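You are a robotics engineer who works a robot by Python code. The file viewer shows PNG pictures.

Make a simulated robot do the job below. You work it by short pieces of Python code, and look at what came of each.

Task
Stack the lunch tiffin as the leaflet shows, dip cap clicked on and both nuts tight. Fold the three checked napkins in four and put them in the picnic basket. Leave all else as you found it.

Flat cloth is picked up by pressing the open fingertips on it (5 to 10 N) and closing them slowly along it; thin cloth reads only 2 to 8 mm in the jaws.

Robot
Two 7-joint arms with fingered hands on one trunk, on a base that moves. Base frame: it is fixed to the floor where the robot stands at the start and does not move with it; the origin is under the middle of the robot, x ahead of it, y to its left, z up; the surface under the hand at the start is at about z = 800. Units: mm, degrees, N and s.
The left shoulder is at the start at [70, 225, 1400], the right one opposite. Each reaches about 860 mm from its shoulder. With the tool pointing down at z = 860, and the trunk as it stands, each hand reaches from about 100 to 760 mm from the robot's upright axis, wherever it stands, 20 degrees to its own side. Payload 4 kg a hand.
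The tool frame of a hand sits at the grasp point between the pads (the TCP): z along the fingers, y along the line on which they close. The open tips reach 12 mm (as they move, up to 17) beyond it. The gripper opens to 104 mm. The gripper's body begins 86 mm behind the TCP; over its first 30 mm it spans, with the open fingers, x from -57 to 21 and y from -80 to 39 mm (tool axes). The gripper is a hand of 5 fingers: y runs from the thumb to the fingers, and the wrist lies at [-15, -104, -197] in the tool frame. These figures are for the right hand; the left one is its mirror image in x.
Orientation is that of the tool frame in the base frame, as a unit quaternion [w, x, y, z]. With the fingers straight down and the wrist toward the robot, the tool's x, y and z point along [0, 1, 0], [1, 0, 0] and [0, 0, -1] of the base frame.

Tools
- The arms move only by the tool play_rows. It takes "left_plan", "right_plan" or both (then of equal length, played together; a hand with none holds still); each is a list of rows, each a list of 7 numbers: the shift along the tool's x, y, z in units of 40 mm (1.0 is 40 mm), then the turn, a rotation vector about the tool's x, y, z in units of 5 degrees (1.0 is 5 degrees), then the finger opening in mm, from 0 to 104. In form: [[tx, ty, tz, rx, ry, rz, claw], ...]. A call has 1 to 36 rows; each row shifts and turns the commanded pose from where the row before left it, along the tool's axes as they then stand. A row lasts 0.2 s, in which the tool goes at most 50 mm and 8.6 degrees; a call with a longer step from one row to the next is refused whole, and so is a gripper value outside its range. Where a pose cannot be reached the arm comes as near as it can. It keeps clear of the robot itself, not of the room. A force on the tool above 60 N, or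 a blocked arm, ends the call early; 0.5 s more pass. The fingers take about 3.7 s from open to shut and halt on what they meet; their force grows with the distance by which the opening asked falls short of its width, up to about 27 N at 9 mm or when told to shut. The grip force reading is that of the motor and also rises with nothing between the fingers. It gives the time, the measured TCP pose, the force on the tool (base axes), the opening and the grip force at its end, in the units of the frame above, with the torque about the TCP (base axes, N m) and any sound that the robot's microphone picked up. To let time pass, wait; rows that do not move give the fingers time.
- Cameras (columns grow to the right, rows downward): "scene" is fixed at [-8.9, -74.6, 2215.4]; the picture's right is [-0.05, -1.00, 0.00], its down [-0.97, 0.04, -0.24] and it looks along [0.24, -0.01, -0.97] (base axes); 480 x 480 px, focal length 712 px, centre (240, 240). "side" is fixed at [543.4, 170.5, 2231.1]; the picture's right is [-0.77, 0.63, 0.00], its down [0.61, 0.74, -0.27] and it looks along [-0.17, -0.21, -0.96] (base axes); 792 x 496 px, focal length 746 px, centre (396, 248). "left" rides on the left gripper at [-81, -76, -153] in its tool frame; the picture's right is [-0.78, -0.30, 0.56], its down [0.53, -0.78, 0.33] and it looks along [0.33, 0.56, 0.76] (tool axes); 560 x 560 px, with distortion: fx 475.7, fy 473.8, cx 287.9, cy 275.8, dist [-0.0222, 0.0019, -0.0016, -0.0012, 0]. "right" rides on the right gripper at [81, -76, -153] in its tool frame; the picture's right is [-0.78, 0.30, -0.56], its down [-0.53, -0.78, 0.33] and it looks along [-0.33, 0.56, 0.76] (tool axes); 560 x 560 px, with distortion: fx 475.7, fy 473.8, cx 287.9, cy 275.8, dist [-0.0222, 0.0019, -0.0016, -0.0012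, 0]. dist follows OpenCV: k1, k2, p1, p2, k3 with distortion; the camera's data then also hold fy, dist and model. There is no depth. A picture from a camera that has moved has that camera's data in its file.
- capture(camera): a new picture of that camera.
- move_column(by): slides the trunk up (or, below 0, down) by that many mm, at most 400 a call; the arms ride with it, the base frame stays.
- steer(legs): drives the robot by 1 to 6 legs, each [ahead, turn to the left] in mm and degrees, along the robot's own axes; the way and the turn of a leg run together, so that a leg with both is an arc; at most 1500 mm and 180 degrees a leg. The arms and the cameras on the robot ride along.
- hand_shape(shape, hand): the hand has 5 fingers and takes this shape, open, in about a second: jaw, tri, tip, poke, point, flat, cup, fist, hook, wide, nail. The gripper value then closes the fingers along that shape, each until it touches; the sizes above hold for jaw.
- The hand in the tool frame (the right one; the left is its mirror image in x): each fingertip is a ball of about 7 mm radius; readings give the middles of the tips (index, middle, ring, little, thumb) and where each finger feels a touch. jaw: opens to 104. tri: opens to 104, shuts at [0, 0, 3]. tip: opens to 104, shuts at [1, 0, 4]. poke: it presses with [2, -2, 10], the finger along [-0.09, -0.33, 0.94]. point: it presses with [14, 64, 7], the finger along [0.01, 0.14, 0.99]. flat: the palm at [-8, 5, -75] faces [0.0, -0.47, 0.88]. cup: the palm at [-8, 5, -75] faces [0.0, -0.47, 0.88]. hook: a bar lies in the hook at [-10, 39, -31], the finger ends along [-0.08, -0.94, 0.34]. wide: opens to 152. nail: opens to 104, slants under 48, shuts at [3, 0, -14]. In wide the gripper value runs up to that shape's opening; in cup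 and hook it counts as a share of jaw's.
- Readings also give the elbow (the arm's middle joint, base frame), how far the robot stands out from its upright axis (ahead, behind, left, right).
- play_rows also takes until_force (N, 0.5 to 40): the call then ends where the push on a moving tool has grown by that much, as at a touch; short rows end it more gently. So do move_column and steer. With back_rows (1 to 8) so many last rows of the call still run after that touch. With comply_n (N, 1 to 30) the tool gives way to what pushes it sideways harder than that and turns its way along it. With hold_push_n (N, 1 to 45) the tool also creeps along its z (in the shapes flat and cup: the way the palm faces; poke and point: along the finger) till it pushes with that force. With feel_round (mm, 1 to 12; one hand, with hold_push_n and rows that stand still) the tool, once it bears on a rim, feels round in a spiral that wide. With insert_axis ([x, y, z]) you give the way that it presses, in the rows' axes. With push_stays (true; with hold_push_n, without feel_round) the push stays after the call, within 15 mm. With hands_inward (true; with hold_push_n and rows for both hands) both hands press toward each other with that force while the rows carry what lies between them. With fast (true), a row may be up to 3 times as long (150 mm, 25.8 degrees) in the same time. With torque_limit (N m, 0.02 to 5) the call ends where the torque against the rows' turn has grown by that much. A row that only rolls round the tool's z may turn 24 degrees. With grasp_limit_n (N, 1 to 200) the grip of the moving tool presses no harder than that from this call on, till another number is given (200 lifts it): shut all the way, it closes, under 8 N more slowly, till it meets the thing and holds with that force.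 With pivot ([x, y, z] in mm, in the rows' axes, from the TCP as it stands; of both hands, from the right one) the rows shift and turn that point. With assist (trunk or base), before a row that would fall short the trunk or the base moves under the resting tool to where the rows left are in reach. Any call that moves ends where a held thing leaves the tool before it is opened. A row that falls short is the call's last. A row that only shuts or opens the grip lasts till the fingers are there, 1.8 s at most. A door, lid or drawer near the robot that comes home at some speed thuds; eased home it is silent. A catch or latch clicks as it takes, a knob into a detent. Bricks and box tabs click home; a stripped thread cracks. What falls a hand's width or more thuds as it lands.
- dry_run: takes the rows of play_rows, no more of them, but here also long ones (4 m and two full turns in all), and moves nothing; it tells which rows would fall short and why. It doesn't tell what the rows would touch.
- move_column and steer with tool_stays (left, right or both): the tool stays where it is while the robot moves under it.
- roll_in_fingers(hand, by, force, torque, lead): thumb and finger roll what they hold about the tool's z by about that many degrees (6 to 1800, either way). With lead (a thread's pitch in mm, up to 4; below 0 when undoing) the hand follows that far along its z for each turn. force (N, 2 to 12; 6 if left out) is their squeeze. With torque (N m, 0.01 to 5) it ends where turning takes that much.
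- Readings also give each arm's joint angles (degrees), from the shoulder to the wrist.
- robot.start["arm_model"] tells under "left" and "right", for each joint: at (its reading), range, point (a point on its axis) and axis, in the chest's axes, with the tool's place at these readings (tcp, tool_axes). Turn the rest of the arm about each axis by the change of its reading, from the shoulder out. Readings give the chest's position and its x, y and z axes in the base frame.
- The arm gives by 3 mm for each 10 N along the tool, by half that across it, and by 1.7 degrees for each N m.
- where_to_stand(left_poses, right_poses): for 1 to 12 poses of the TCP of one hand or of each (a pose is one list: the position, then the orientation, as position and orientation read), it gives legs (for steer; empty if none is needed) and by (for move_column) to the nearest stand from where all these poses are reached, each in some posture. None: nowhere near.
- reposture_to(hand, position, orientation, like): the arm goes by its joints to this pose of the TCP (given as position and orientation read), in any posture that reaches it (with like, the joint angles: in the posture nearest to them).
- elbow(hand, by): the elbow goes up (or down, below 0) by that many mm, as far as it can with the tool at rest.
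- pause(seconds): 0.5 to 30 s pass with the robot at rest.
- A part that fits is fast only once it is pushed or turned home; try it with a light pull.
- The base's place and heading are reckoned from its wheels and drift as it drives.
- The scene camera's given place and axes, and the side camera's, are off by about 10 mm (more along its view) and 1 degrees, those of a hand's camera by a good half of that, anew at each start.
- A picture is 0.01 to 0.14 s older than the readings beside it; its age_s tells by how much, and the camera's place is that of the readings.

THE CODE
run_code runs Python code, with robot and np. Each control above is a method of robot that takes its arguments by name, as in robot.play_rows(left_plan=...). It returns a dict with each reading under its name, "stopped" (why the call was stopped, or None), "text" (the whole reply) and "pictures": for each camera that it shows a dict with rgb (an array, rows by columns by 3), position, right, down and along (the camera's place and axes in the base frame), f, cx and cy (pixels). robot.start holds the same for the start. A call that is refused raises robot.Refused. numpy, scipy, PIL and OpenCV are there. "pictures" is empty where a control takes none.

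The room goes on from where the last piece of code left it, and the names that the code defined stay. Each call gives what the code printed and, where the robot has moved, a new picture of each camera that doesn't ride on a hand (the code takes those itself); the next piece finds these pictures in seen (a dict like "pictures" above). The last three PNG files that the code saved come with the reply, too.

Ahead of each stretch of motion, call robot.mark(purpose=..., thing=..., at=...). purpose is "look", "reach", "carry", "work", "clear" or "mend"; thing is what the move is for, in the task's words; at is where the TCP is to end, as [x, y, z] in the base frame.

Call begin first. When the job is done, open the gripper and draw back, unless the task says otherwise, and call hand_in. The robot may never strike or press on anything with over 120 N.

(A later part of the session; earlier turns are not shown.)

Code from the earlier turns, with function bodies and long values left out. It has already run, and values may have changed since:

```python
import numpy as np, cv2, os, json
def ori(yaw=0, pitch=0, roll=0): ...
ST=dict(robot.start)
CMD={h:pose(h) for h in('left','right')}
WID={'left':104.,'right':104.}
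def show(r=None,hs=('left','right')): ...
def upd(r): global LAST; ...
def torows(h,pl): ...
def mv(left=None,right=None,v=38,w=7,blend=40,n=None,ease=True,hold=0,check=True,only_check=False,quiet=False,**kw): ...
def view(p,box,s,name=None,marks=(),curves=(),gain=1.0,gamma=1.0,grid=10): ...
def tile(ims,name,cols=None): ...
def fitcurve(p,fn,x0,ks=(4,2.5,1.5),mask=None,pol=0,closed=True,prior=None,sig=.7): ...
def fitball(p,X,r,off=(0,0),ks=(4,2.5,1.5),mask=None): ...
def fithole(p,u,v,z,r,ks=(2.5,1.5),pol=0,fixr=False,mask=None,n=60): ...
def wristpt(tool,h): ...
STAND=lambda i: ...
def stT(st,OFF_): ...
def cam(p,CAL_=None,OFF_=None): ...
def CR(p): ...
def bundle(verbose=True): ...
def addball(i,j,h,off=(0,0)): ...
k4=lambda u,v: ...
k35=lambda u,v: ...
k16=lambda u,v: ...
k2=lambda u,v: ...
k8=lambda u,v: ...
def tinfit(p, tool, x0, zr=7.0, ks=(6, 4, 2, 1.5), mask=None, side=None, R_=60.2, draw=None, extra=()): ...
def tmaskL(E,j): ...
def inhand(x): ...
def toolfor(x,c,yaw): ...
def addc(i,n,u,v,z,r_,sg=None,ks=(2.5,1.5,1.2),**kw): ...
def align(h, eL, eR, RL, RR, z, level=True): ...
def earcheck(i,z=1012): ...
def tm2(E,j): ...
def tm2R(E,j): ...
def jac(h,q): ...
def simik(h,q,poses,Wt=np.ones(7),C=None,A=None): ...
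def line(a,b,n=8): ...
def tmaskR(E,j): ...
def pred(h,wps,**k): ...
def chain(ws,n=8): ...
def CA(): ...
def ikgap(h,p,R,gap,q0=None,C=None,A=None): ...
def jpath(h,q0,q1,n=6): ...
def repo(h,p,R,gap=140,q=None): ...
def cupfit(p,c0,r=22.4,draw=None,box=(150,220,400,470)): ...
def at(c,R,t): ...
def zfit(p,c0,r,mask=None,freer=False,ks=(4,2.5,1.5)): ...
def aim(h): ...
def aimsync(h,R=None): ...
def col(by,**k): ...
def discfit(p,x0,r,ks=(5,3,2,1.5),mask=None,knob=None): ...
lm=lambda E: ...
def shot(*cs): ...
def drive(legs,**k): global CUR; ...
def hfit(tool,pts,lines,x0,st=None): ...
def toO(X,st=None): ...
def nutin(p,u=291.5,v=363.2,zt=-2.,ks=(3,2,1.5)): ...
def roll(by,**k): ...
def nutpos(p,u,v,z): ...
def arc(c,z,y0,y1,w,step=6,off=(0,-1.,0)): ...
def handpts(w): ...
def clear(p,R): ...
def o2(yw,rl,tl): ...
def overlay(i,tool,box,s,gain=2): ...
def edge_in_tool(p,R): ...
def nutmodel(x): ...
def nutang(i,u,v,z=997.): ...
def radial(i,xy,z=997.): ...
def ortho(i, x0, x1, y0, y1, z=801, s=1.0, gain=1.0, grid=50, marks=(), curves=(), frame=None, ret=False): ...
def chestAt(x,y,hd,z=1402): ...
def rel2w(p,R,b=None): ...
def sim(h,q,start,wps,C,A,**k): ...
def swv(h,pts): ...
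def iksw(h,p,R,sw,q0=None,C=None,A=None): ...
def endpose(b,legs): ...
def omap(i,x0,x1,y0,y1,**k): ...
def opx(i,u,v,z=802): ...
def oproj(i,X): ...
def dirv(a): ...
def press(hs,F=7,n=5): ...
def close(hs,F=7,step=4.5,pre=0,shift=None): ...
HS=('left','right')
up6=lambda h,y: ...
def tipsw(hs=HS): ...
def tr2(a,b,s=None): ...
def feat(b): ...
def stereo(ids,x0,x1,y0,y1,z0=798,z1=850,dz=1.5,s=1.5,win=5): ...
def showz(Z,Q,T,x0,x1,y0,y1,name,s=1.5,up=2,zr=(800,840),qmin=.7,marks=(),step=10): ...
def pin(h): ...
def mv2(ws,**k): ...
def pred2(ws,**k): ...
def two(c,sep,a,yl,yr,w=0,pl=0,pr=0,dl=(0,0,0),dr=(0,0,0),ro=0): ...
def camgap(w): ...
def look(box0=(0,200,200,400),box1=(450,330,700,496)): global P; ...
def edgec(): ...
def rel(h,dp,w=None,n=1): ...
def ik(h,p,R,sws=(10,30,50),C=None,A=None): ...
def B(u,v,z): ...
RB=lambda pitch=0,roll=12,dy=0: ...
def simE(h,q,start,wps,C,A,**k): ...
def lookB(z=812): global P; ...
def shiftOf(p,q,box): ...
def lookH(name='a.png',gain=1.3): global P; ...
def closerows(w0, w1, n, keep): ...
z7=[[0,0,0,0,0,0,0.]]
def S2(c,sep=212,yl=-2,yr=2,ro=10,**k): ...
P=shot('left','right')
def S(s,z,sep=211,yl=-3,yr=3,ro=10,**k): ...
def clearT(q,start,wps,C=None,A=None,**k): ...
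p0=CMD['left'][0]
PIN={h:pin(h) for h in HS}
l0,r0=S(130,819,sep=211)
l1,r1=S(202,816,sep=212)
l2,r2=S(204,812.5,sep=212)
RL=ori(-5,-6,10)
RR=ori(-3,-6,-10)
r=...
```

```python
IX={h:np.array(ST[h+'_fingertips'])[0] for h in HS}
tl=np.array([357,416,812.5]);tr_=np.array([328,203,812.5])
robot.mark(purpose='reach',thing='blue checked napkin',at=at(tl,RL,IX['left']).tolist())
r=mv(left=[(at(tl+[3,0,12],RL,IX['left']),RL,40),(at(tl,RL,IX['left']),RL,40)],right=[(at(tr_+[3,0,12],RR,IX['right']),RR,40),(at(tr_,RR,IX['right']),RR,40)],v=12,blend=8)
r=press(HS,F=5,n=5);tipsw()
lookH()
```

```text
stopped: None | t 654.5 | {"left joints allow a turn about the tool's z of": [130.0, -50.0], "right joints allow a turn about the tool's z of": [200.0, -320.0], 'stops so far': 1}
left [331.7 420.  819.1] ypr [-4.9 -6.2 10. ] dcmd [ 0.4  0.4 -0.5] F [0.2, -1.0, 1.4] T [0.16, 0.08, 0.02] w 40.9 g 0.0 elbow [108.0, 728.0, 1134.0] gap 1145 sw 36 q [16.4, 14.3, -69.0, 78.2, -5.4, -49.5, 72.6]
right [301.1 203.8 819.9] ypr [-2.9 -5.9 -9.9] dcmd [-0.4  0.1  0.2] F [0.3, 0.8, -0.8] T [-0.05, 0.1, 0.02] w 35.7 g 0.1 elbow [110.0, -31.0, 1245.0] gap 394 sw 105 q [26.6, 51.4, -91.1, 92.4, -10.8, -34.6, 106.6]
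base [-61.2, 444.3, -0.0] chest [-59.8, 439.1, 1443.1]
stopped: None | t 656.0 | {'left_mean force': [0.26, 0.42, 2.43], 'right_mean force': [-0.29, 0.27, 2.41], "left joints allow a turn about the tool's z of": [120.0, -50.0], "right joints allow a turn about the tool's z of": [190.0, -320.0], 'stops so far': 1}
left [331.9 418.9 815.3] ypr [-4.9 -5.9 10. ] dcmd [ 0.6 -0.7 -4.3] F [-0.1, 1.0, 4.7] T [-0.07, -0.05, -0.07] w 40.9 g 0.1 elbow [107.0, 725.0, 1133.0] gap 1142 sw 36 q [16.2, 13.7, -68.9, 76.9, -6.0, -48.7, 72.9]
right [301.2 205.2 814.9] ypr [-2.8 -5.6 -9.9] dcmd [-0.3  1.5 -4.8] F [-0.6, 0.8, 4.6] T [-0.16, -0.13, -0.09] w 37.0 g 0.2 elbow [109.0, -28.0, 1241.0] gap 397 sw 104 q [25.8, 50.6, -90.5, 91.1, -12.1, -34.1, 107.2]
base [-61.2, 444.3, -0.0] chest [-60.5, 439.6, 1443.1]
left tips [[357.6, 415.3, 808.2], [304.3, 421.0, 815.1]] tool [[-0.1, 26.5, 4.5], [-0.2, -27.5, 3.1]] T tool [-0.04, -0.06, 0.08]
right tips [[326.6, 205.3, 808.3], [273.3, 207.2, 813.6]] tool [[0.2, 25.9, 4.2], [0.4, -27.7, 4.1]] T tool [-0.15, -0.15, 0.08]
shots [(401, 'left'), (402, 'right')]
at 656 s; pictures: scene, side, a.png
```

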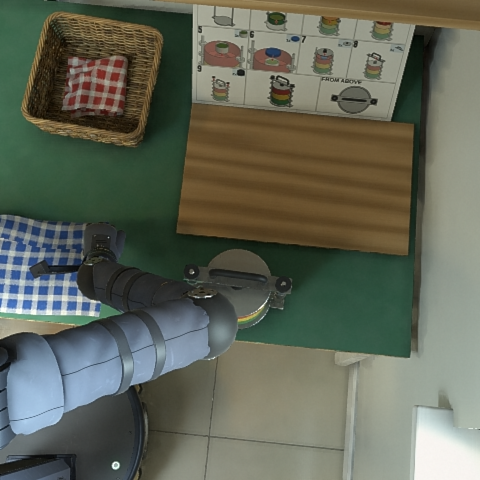

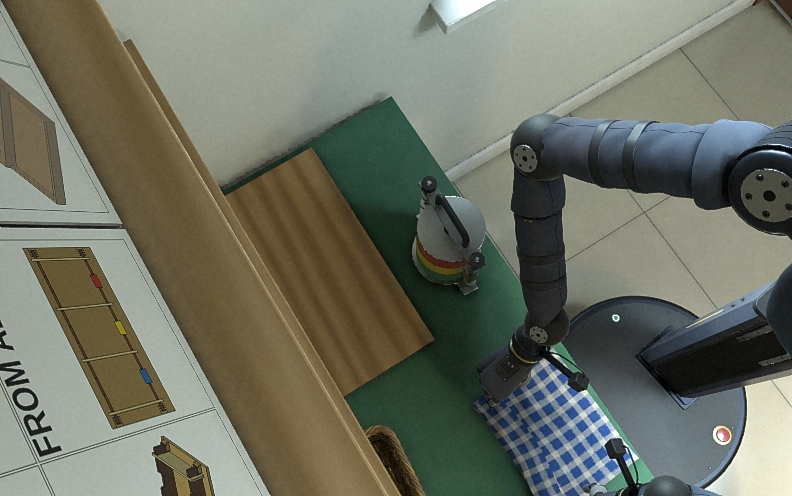

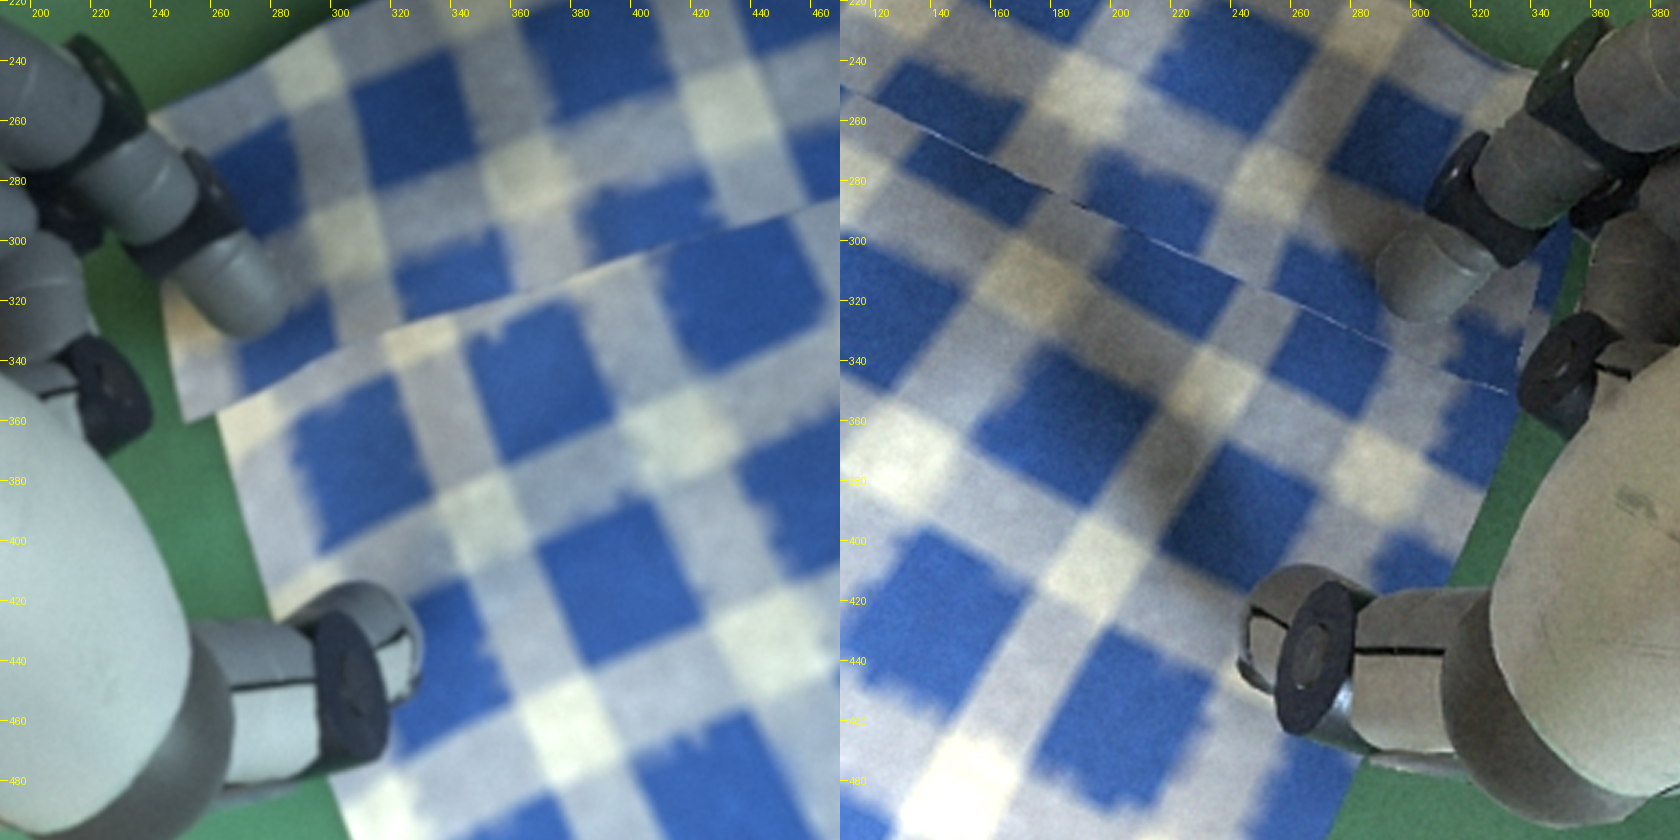

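```python
robot.mark(purpose='work',thing='blue checked napkin',at=[272,421,815])
r=upd(robot.play_rows(left_plan=rel('left',[-63,2.5,0],n=9),right_plan=rel('right',[-58,3,0],n=9),hold_push_n=5));show(r);tipsw()
lookH()
```

```text
stopped: None | t 658.2 | {"left joints allow a turn about the tool's z of": [180.0, -60.0], "right joints allow a turn about the tool's z of": [190.0, -310.0], 'stops so far': 1}
left [268.2 422.3 815.7] ypr [-4.9 -6.  10.1] dcmd [-63.1   2.7  -3.9] F [0.7, -2.4, 2.5] T [0.36, -0.23, -0.06] w 41.0 g 0.1 elbow [63.0, 741.0, 1126.0] gap 1153 sw 27 q [8.3, 16.7, -69.1, 85.3, -14.0, -52.0, 76.4]
right [244.1 208.3 815.3] ypr [-2.7 -5.4 -9.9] dcmd [-57.4   4.6  -4.4] F [3.5, 1.2, 3.1] T [-0.13, -0.07, 0.01] w 37.0 g 0.2 elbow [75.0, -38.0, 1239.0] gap 383 sw 107 q [17.2, 53.2, -87.7, 96.9, -21.3, -38.1, 111.8]
base [-61.2, 444.3, -0.0] chest [-60.3, 439.6, 1443.1]
left tips [[296.1, 419.6, 808.8], [240.3, 425.2, 814.7]] tool [[0.9, 28.6, 3.9], [0.7, -27.8, 3.8]] T tool [-0.18, 0.39, 0.05]
right tips [[269.5, 208.5, 808.8], [216.2, 210.2, 813.9]] tool [[0.2, 25.9, 4.2], [0.4, -27.7, 4.1]] T tool [-0.07, -0.13, -0.01]
shots [(403, 'left'), (404, 'right')]
at 658 s; pictures: scene, side, a.png
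```

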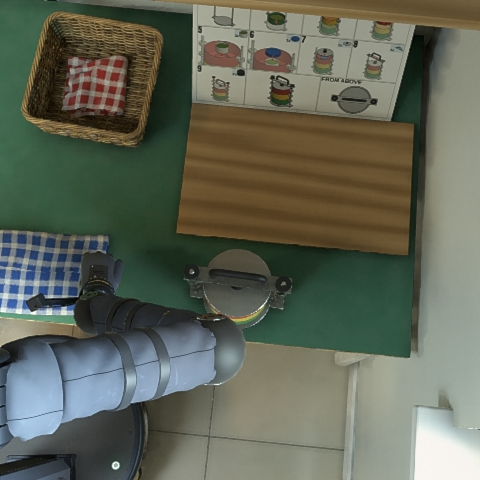

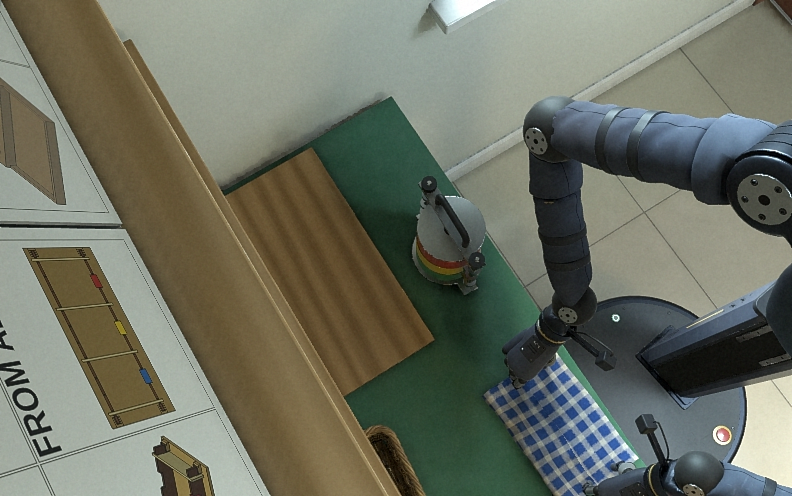

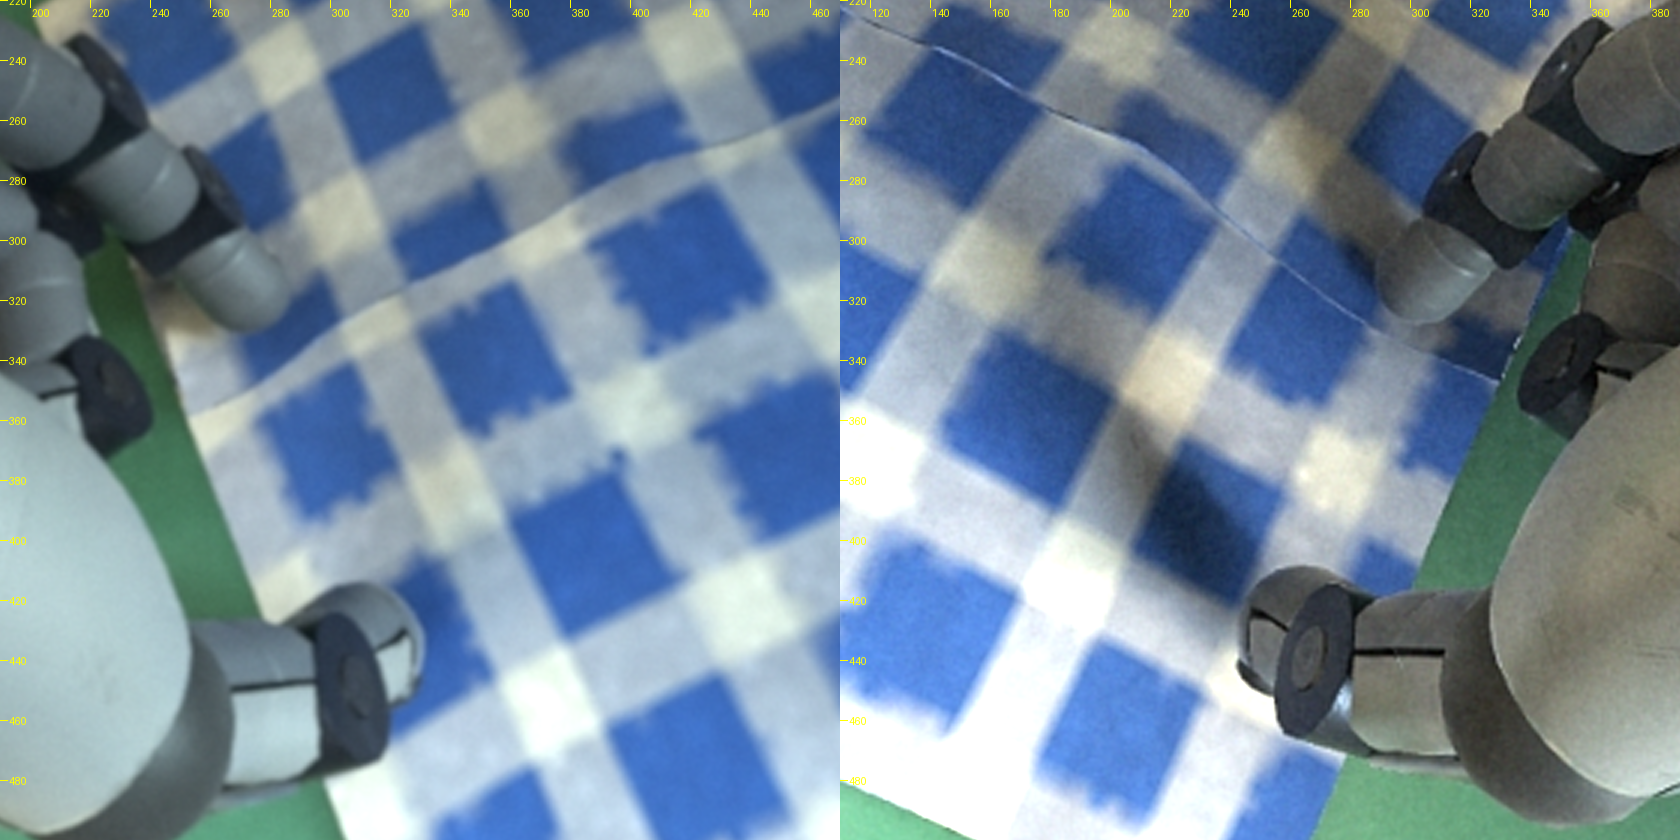

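```python
robot.mark(purpose='work',thing='blue checked napkin',at=[186,426,815])
r=upd(robot.play_rows(left_plan=rel('left',[-84,3.5,0],n=12),right_plan=rel('right',[-79,3,0],n=12),hold_push_n=5.5));show(r);tipsw()
P=shot('scene','side','left','right')
tile([view(P[2],(190,220,470,500),3,grid=20,gain=1.2),view(P[3],(110,220,390,500),3,grid=20,gain=1.2)],'a.png')
tile([omap(p,140,360,150,480,z=803,s=2.5,grid=20,curves=edgec()) for p in P],'c.png',cols=2)
```

```text
stopped: None | t 661.1 | {"left joints allow a turn about the tool's z of": [220.0, -60.0], "right joints allow a turn about the tool's z of": [170.0, -40.0], 'stops so far': 1}
left [183.5 425.4 815.4] ypr [-4.9 -5.9 10. ] dcmd [-147.8    5.8   -4.2] F [3.1, -1.2, 4.6] T [0.27, 0.21, -0.15] w 41.6 g 0.1 elbow [3.0, 756.0, 1125.0] gap 1160 sw 10 q [-2.4, 19.3, -70.0, 92.1, -25.4, -54.3, 81.3]
right [163.8 211.3 814.6] ypr [-2.8 -5.6 -9.9] dcmd [-137.7    7.6   -5.1] F [2.4, 0.7, 3.0] T [0.03, 0.08, -0.05] w 38.2 g 0.1 elbow [32.0, -45.0, 1240.0] gap 370 sw 124 q [5.6, 55.2, -85.8, 101.6, -34.2, -43.1, 118.5]
base [-61.2, 444.3, -0.0] chest [-60.2, 439.3, 1443.0]
left tips [[209.3, 422.3, 809.2], [156.5, 427.8, 815.1]] tool [[0.2, 26.5, 3.5], [0.2, -26.9, 3.1]] T tool [0.25, 0.26, 0.08]
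right tips [[188.2, 211.6, 809.0], [135.9, 213.3, 813.3]] tool [[0.5, 24.8, 3.4], [0.4, -27.7, 4.1]] T tool [0.07, 0.03, 0.06]
shots [(405, 'scene'), (406, 'side'), (407, 'left'), (408, 'right')]
at 661 s; pictures: scene, side, a.png, c.png
```

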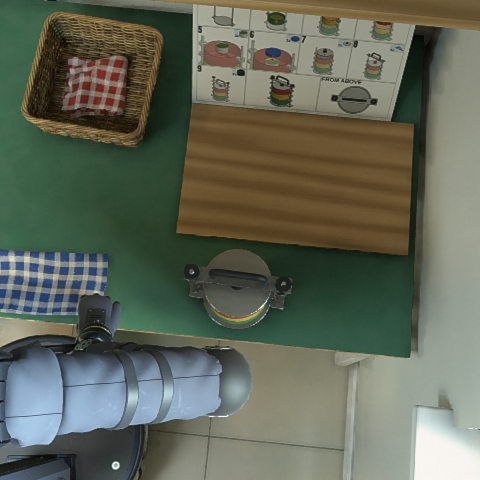

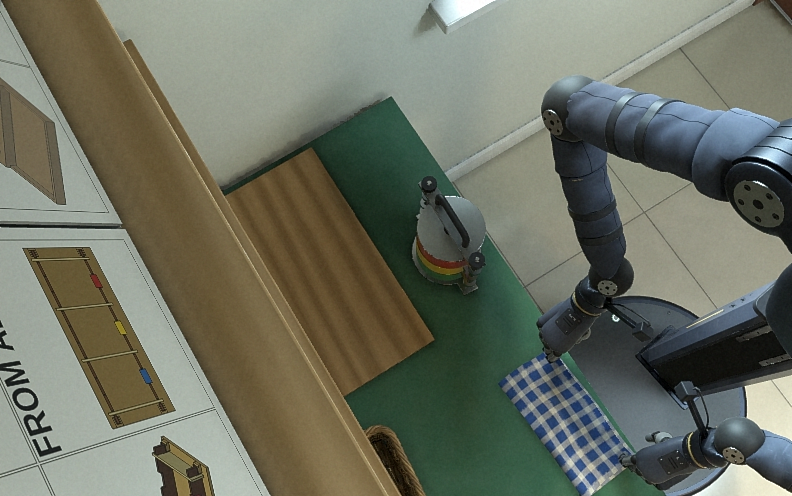

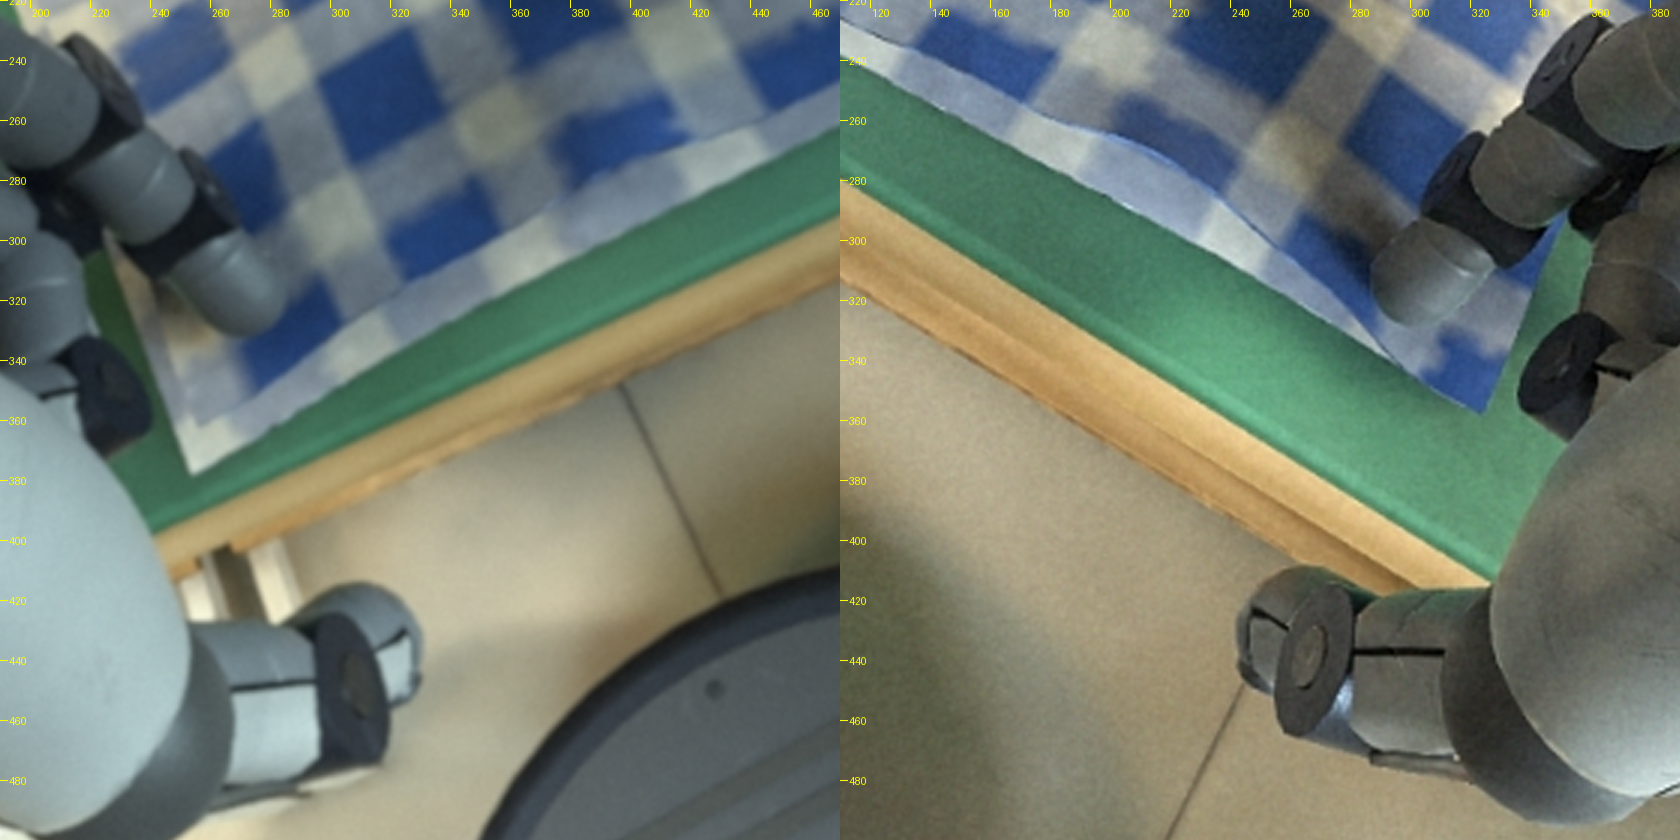

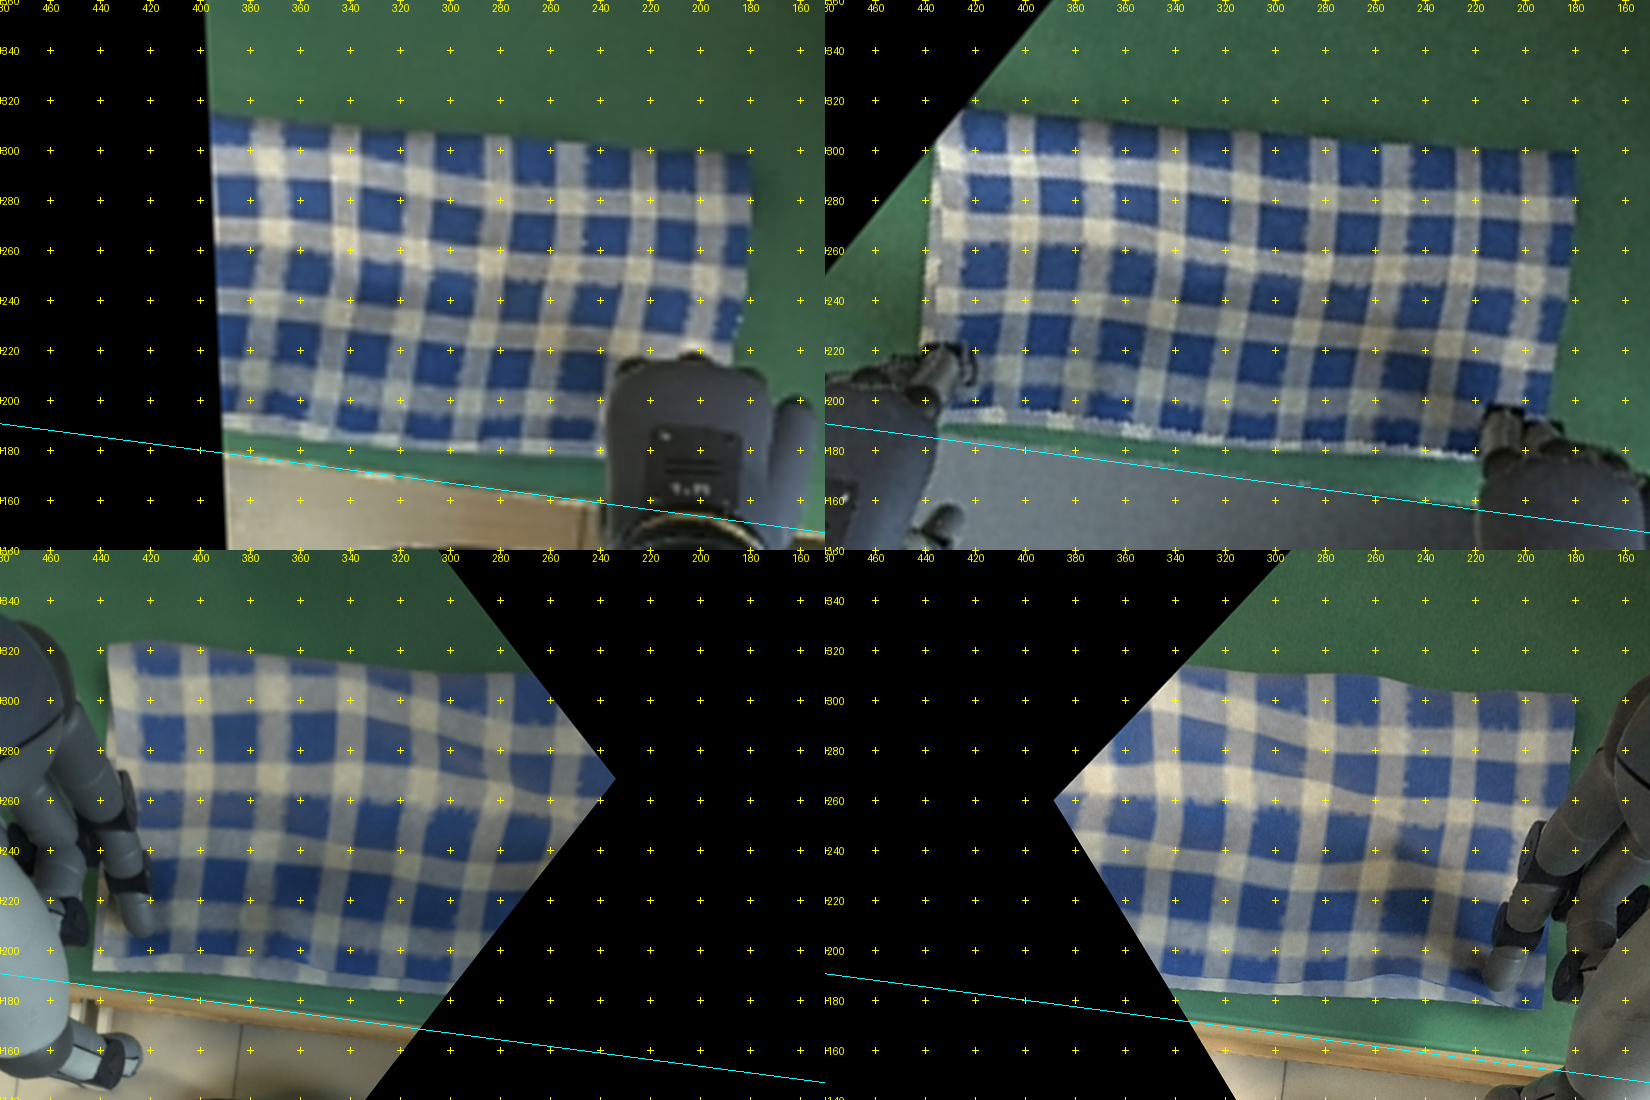

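```python
robot.mark(purpose='work',thing='blue checked napkin',at=[179,421,815])
r=upd(robot.play_rows(left_plan=rel('left',[-4.5,-3.5,0],n=3),right_plan=rel('right',[0,-3.5,0],n=3),hold_push_n=5));show(r);tipsw()
for h in HS: aimsync(h)
RP=ori(85,-1,0)
IX66=np.array([0.3,40.3,4.2])
pi_=np.array([247,440,808.5])
pP=at(pi_,RP,IX66);print(pP)
pl0,pr0=CMD['left'][0],CMD['right'][0]
Lw=[(pl0+[0,0,25],CMD['left'][1],40),(np.array([270,540,900.]),ori(0,0,10),40),(np.array([400,615,930.]),ori(0,0,10),40)]
Rw=[(pr0+[0,0,25],CMD['right'][1],40),(np.array([205,270,875.]),ori(35,-3,-5),55),(pP+[0,0,32],RP,66)]
mv(left=Lw,right=Rw,only_check=True,v=30,w=6)
```

```text
stopped: None | t 662.3 | {"left joints allow a turn about the tool's z of": [220.0, -60.0], "right joints allow a turn about the tool's z of": [180.0, -40.0], 'stops so far': 1}
left [179.4 423.2 816.2] ypr [-4.9 -5.9 10. ] dcmd [-151.9    3.6   -3.4] F [3.3, 0.6, 5.8] T [0.27, 0.29, -0.1] w 37.2 g 0.1 elbow [-0.0, 754.0, 1125.0] gap 1157 sw 8 q [-2.9, 18.9, -70.1, 92.2, -26.2, -54.7, 81.5]
right [163.3 210.6 814.9] ypr [ -2.7  -5.4 -10.1] dcmd [-138.2    6.9   -4.8] F [1.3, 3.9, 6.4] T [-0.11, 0.03, 0.06] w 37.2 g 0.1 elbow [32.0, -46.0, 1241.0] gap 369 sw 125 q [5.4, 55.5, -85.6, 101.5, -34.7, -42.5, 119.0]
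base [-61.2, 444.3, -0.0] chest [-60.6, 440.5, 1443.1]
left tips [[205.8, 420.7, 809.0], [152.4, 425.6, 815.9]] tool [[1.0, 27.1, 4.4], [0.2, -26.9, 3.1]] T tool [0.32, 0.25, 0.02]
right tips [[189.0, 211.2, 808.1], [135.4, 212.6, 813.5]] tool [[0.6, 26.2, 4.5], [0.4, -27.7, 4.1]] T tool [0.03, -0.12, -0.04]
[243.8 399.9 813.4]
17 rows every row is in reach
left fingertips at the last pose, as now bent (base frame): [[428.0, 615.0, 924.0], [397.0, 632.0, 974.0], [394.0, 649.0, 979.0], [393.0, 661.0, 984.0], [374.0, 614.0, 926.0]]
right fingertips at the last pose, as now bent (base frame): [[246.0, 425.0, 840.0], [253.0, 396.0, 891.0], [269.0, 391.0, 899.0], [280.0, 389.0, 906.0], [242.0, 371.0, 841.0]]
at 662 s; pictures: scene, side
```

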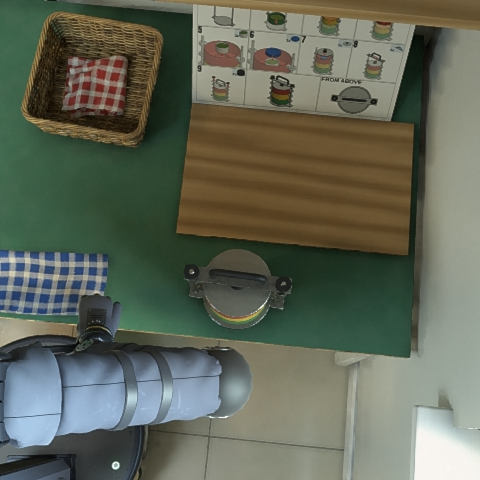

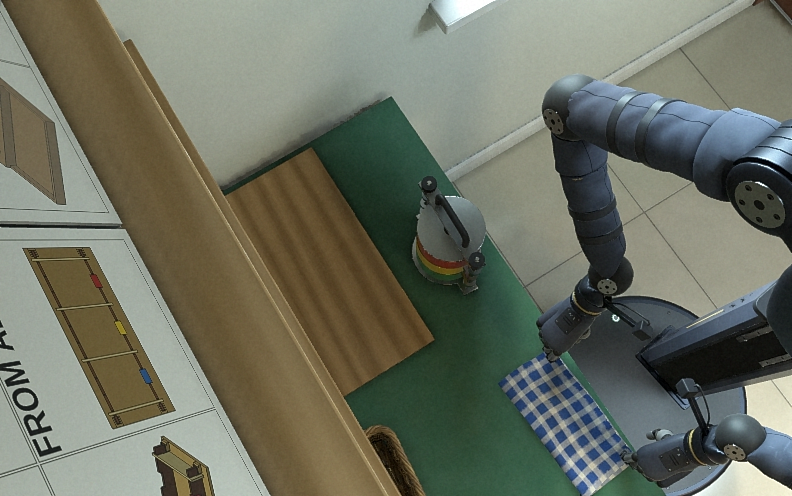

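```python
clearT(ST['right_joint angles'],CMD['right'],Rw,v=30,w=6)
robot.mark(purpose='reach',thing='blue checked napkin',at=(pP+[0,0,32]).tolist())
r=mv(left=Lw,right=Rw,v=30,w=6,blend=20,hold=2)
tipsw(('right',))
P=shot('scene','side','left','right')
tile([view(P[2],(0,0,560,560),1.4,grid=50,gain=1.2),view(P[3],(0,0,560,560),1.4,grid=50,gain=1.2)],'a.png')
tile([omap(p,160,350,330,480,z=803,s=5,grid=10,curves=edgec()) for p in (P[1],P[3])],'c.png')
```

```text
tiffin clearance 103
stopped: None | t 666.3 | {'left_mean force': [0.01, 0.21, 1.31], 'right_mean force': [0.96, 0.04, -0.19], "left joints allow a turn about the tool's z of": [40.0, -110.0], "right joints allow a turn about the tool's z of": [170.0, -20.0], 'stops so far': 1}
left [400.4 614.6 929. ] ypr [-0.1 -0.5  9.9] dcmd [ 0.4 -0.4 -1. ] F [0.1, 0.4, 1.7] T [0.02, 0.13, -0.2] w 41.2 g 0.0 elbow [94.0, 881.0, 1209.0] gap 1295 sw 67 q [17.4, 43.9, -56.9, 102.4, 10.0, -48.2, 66.5]
right [244.6 398.9 844. ] ypr [84.8 -1.1 -0.6] dcmd [ 0.8 -1.  -1.4] F [1.0, 0.2, 0.2] T [0.0, 0.19, -0.01] w 65.7 g 0.0 elbow [264.0, 89.0, 1273.0] gap 533 sw 111 q [58.5, 25.0, -130.7, 91.5, 9.5, -11.5, 46.0]
base [-61.2, 444.3, -0.0] chest [-60.0, 439.1, 1443.9]
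right tips [[248.4, 438.3, 839.1], [240.8, 358.1, 841.9]] tool [[-0.3, 39.7, 4.2], [0.1, -40.9, 2.9]] T tool [0.02, 0.19, 0.01]
shots [(409, 'scene'), (410, 'side'), (411, 'left'), (412, 'right')]
at 666 s; pictures: scene, side, a.png, c.png
```

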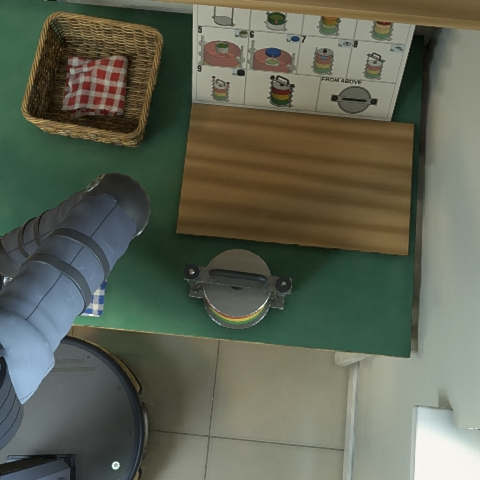

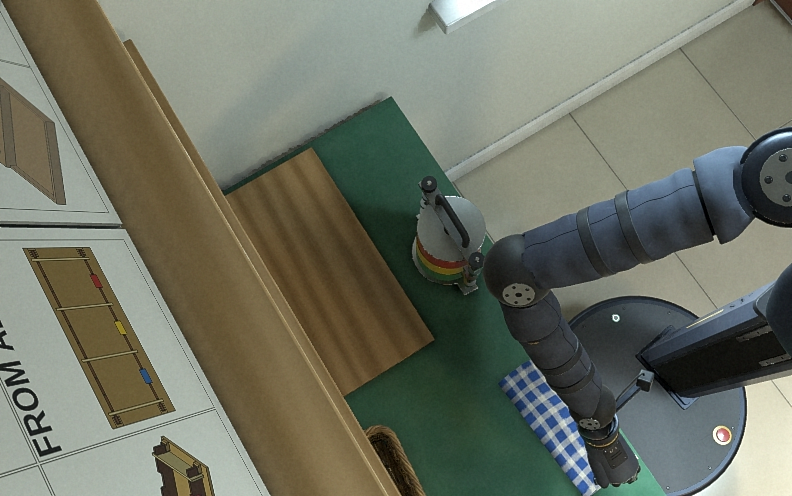

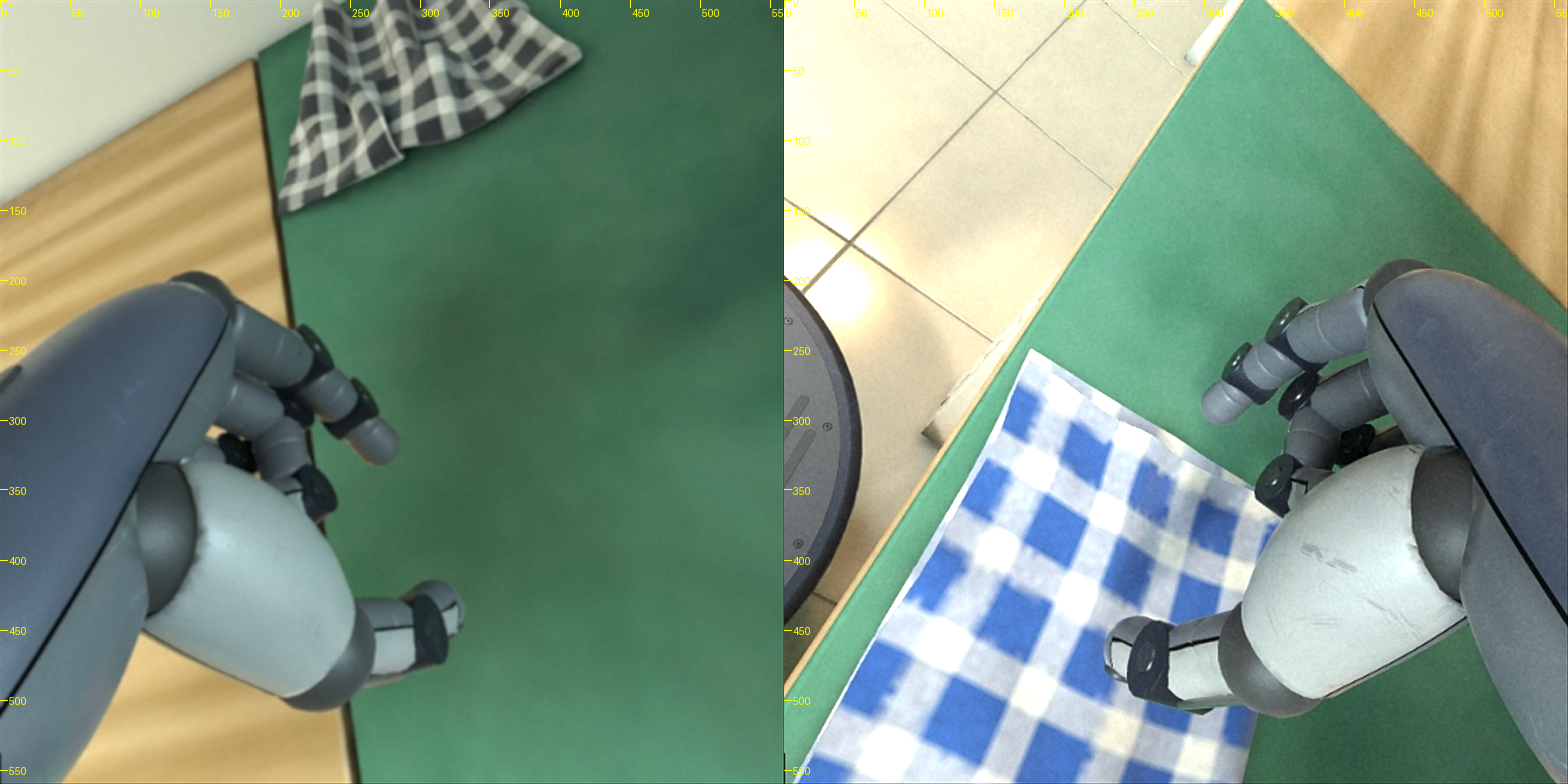

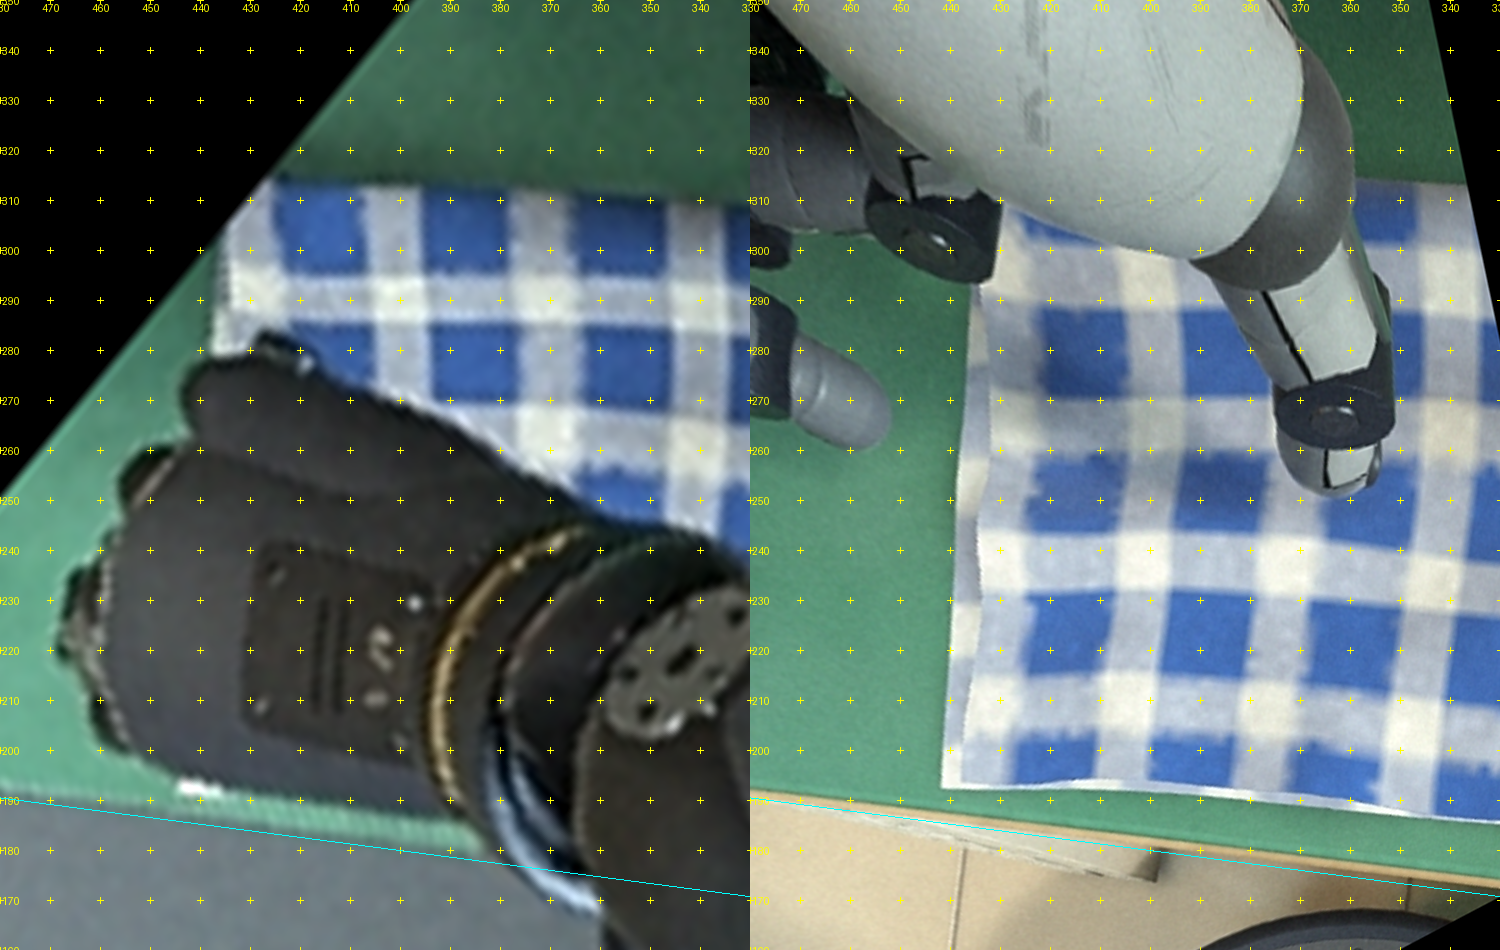

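```python
IX66=np.array(ST['right_fingertips'])[0]
pi_=np.array([251,440.2,811.5])
pP=at(pi_,RP,IX66)
robot.mark(purpose='reach',thing='blue checked napkin',at=pP.tolist())
r=mv(right=[(pP,RP,66)],v=10,hold=1)
r=press(('right',),F=7,n=5);tipsw(('right',))
P=shot('right',)
if isinstance(P,dict): P=[P]
tile([view(P[0],(180,230,420,520),3.3,grid=20),omap(P[0],180,330,340,470,z=802,s=6,grid=10)],'a.png')
```

```text
stopped: None | t 667.6 | {"right joints allow a turn about the tool's z of": [160.0, -260.0], 'stops so far': 1}
right [247.8 400.3 814.8] ypr [84.8 -1.1 -0.6] dcmd [ 0.6 -0.5 -1.6] F [0.7, 0.1, -0.5] T [-0.07, 0.31, 0.01] w 65.7 g 0.0 elbow [255.0, 100.0, 1253.0] gap 543 sw 110 q [54.4, 23.0, -129.3, 84.1, 8.6, -8.1, 45.3]
base [-61.2, 444.3, -0.0] chest [-59.8, 439.3, 1443.8]
stopped: None | t 669.1 | {'left_mean force': [0.14, 0.47, 1.67], 'right_mean force': [0.81, -0.27, 5.36], 'right_touch': [[3.1, 42.3, 12.3], None, None, None, None], "right joints allow a turn about the tool's z of": [160.0, -260.0], 'stops so far': 1}
right [248.  400.9 812.2] ypr [84.7 -0.4 -0.6] dcmd [ 0.8  0.1 -4.2] F [0.5, -0.8, 8.8] T [0.31, 0.14, 0.05] w 69.0 g 0.6 elbow [252.0, 99.0, 1249.0] gap 541 sw 109 q [53.4, 23.3, -128.3, 83.2, 8.0, -7.2, 44.9]
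base [-61.2, 444.3, -0.0] chest [-60.7, 438.8, 1443.9]
right tips [[251.7, 440.1, 806.8], [244.1, 360.2, 809.6]] tool [[-0.1, 39.4, 5.1], [0.1, -40.9, 2.9]] T tool [-0.3, 0.17, -0.05]
shots [(413, 'right')]
at 669 s; pictures: scene, side, a.png
```

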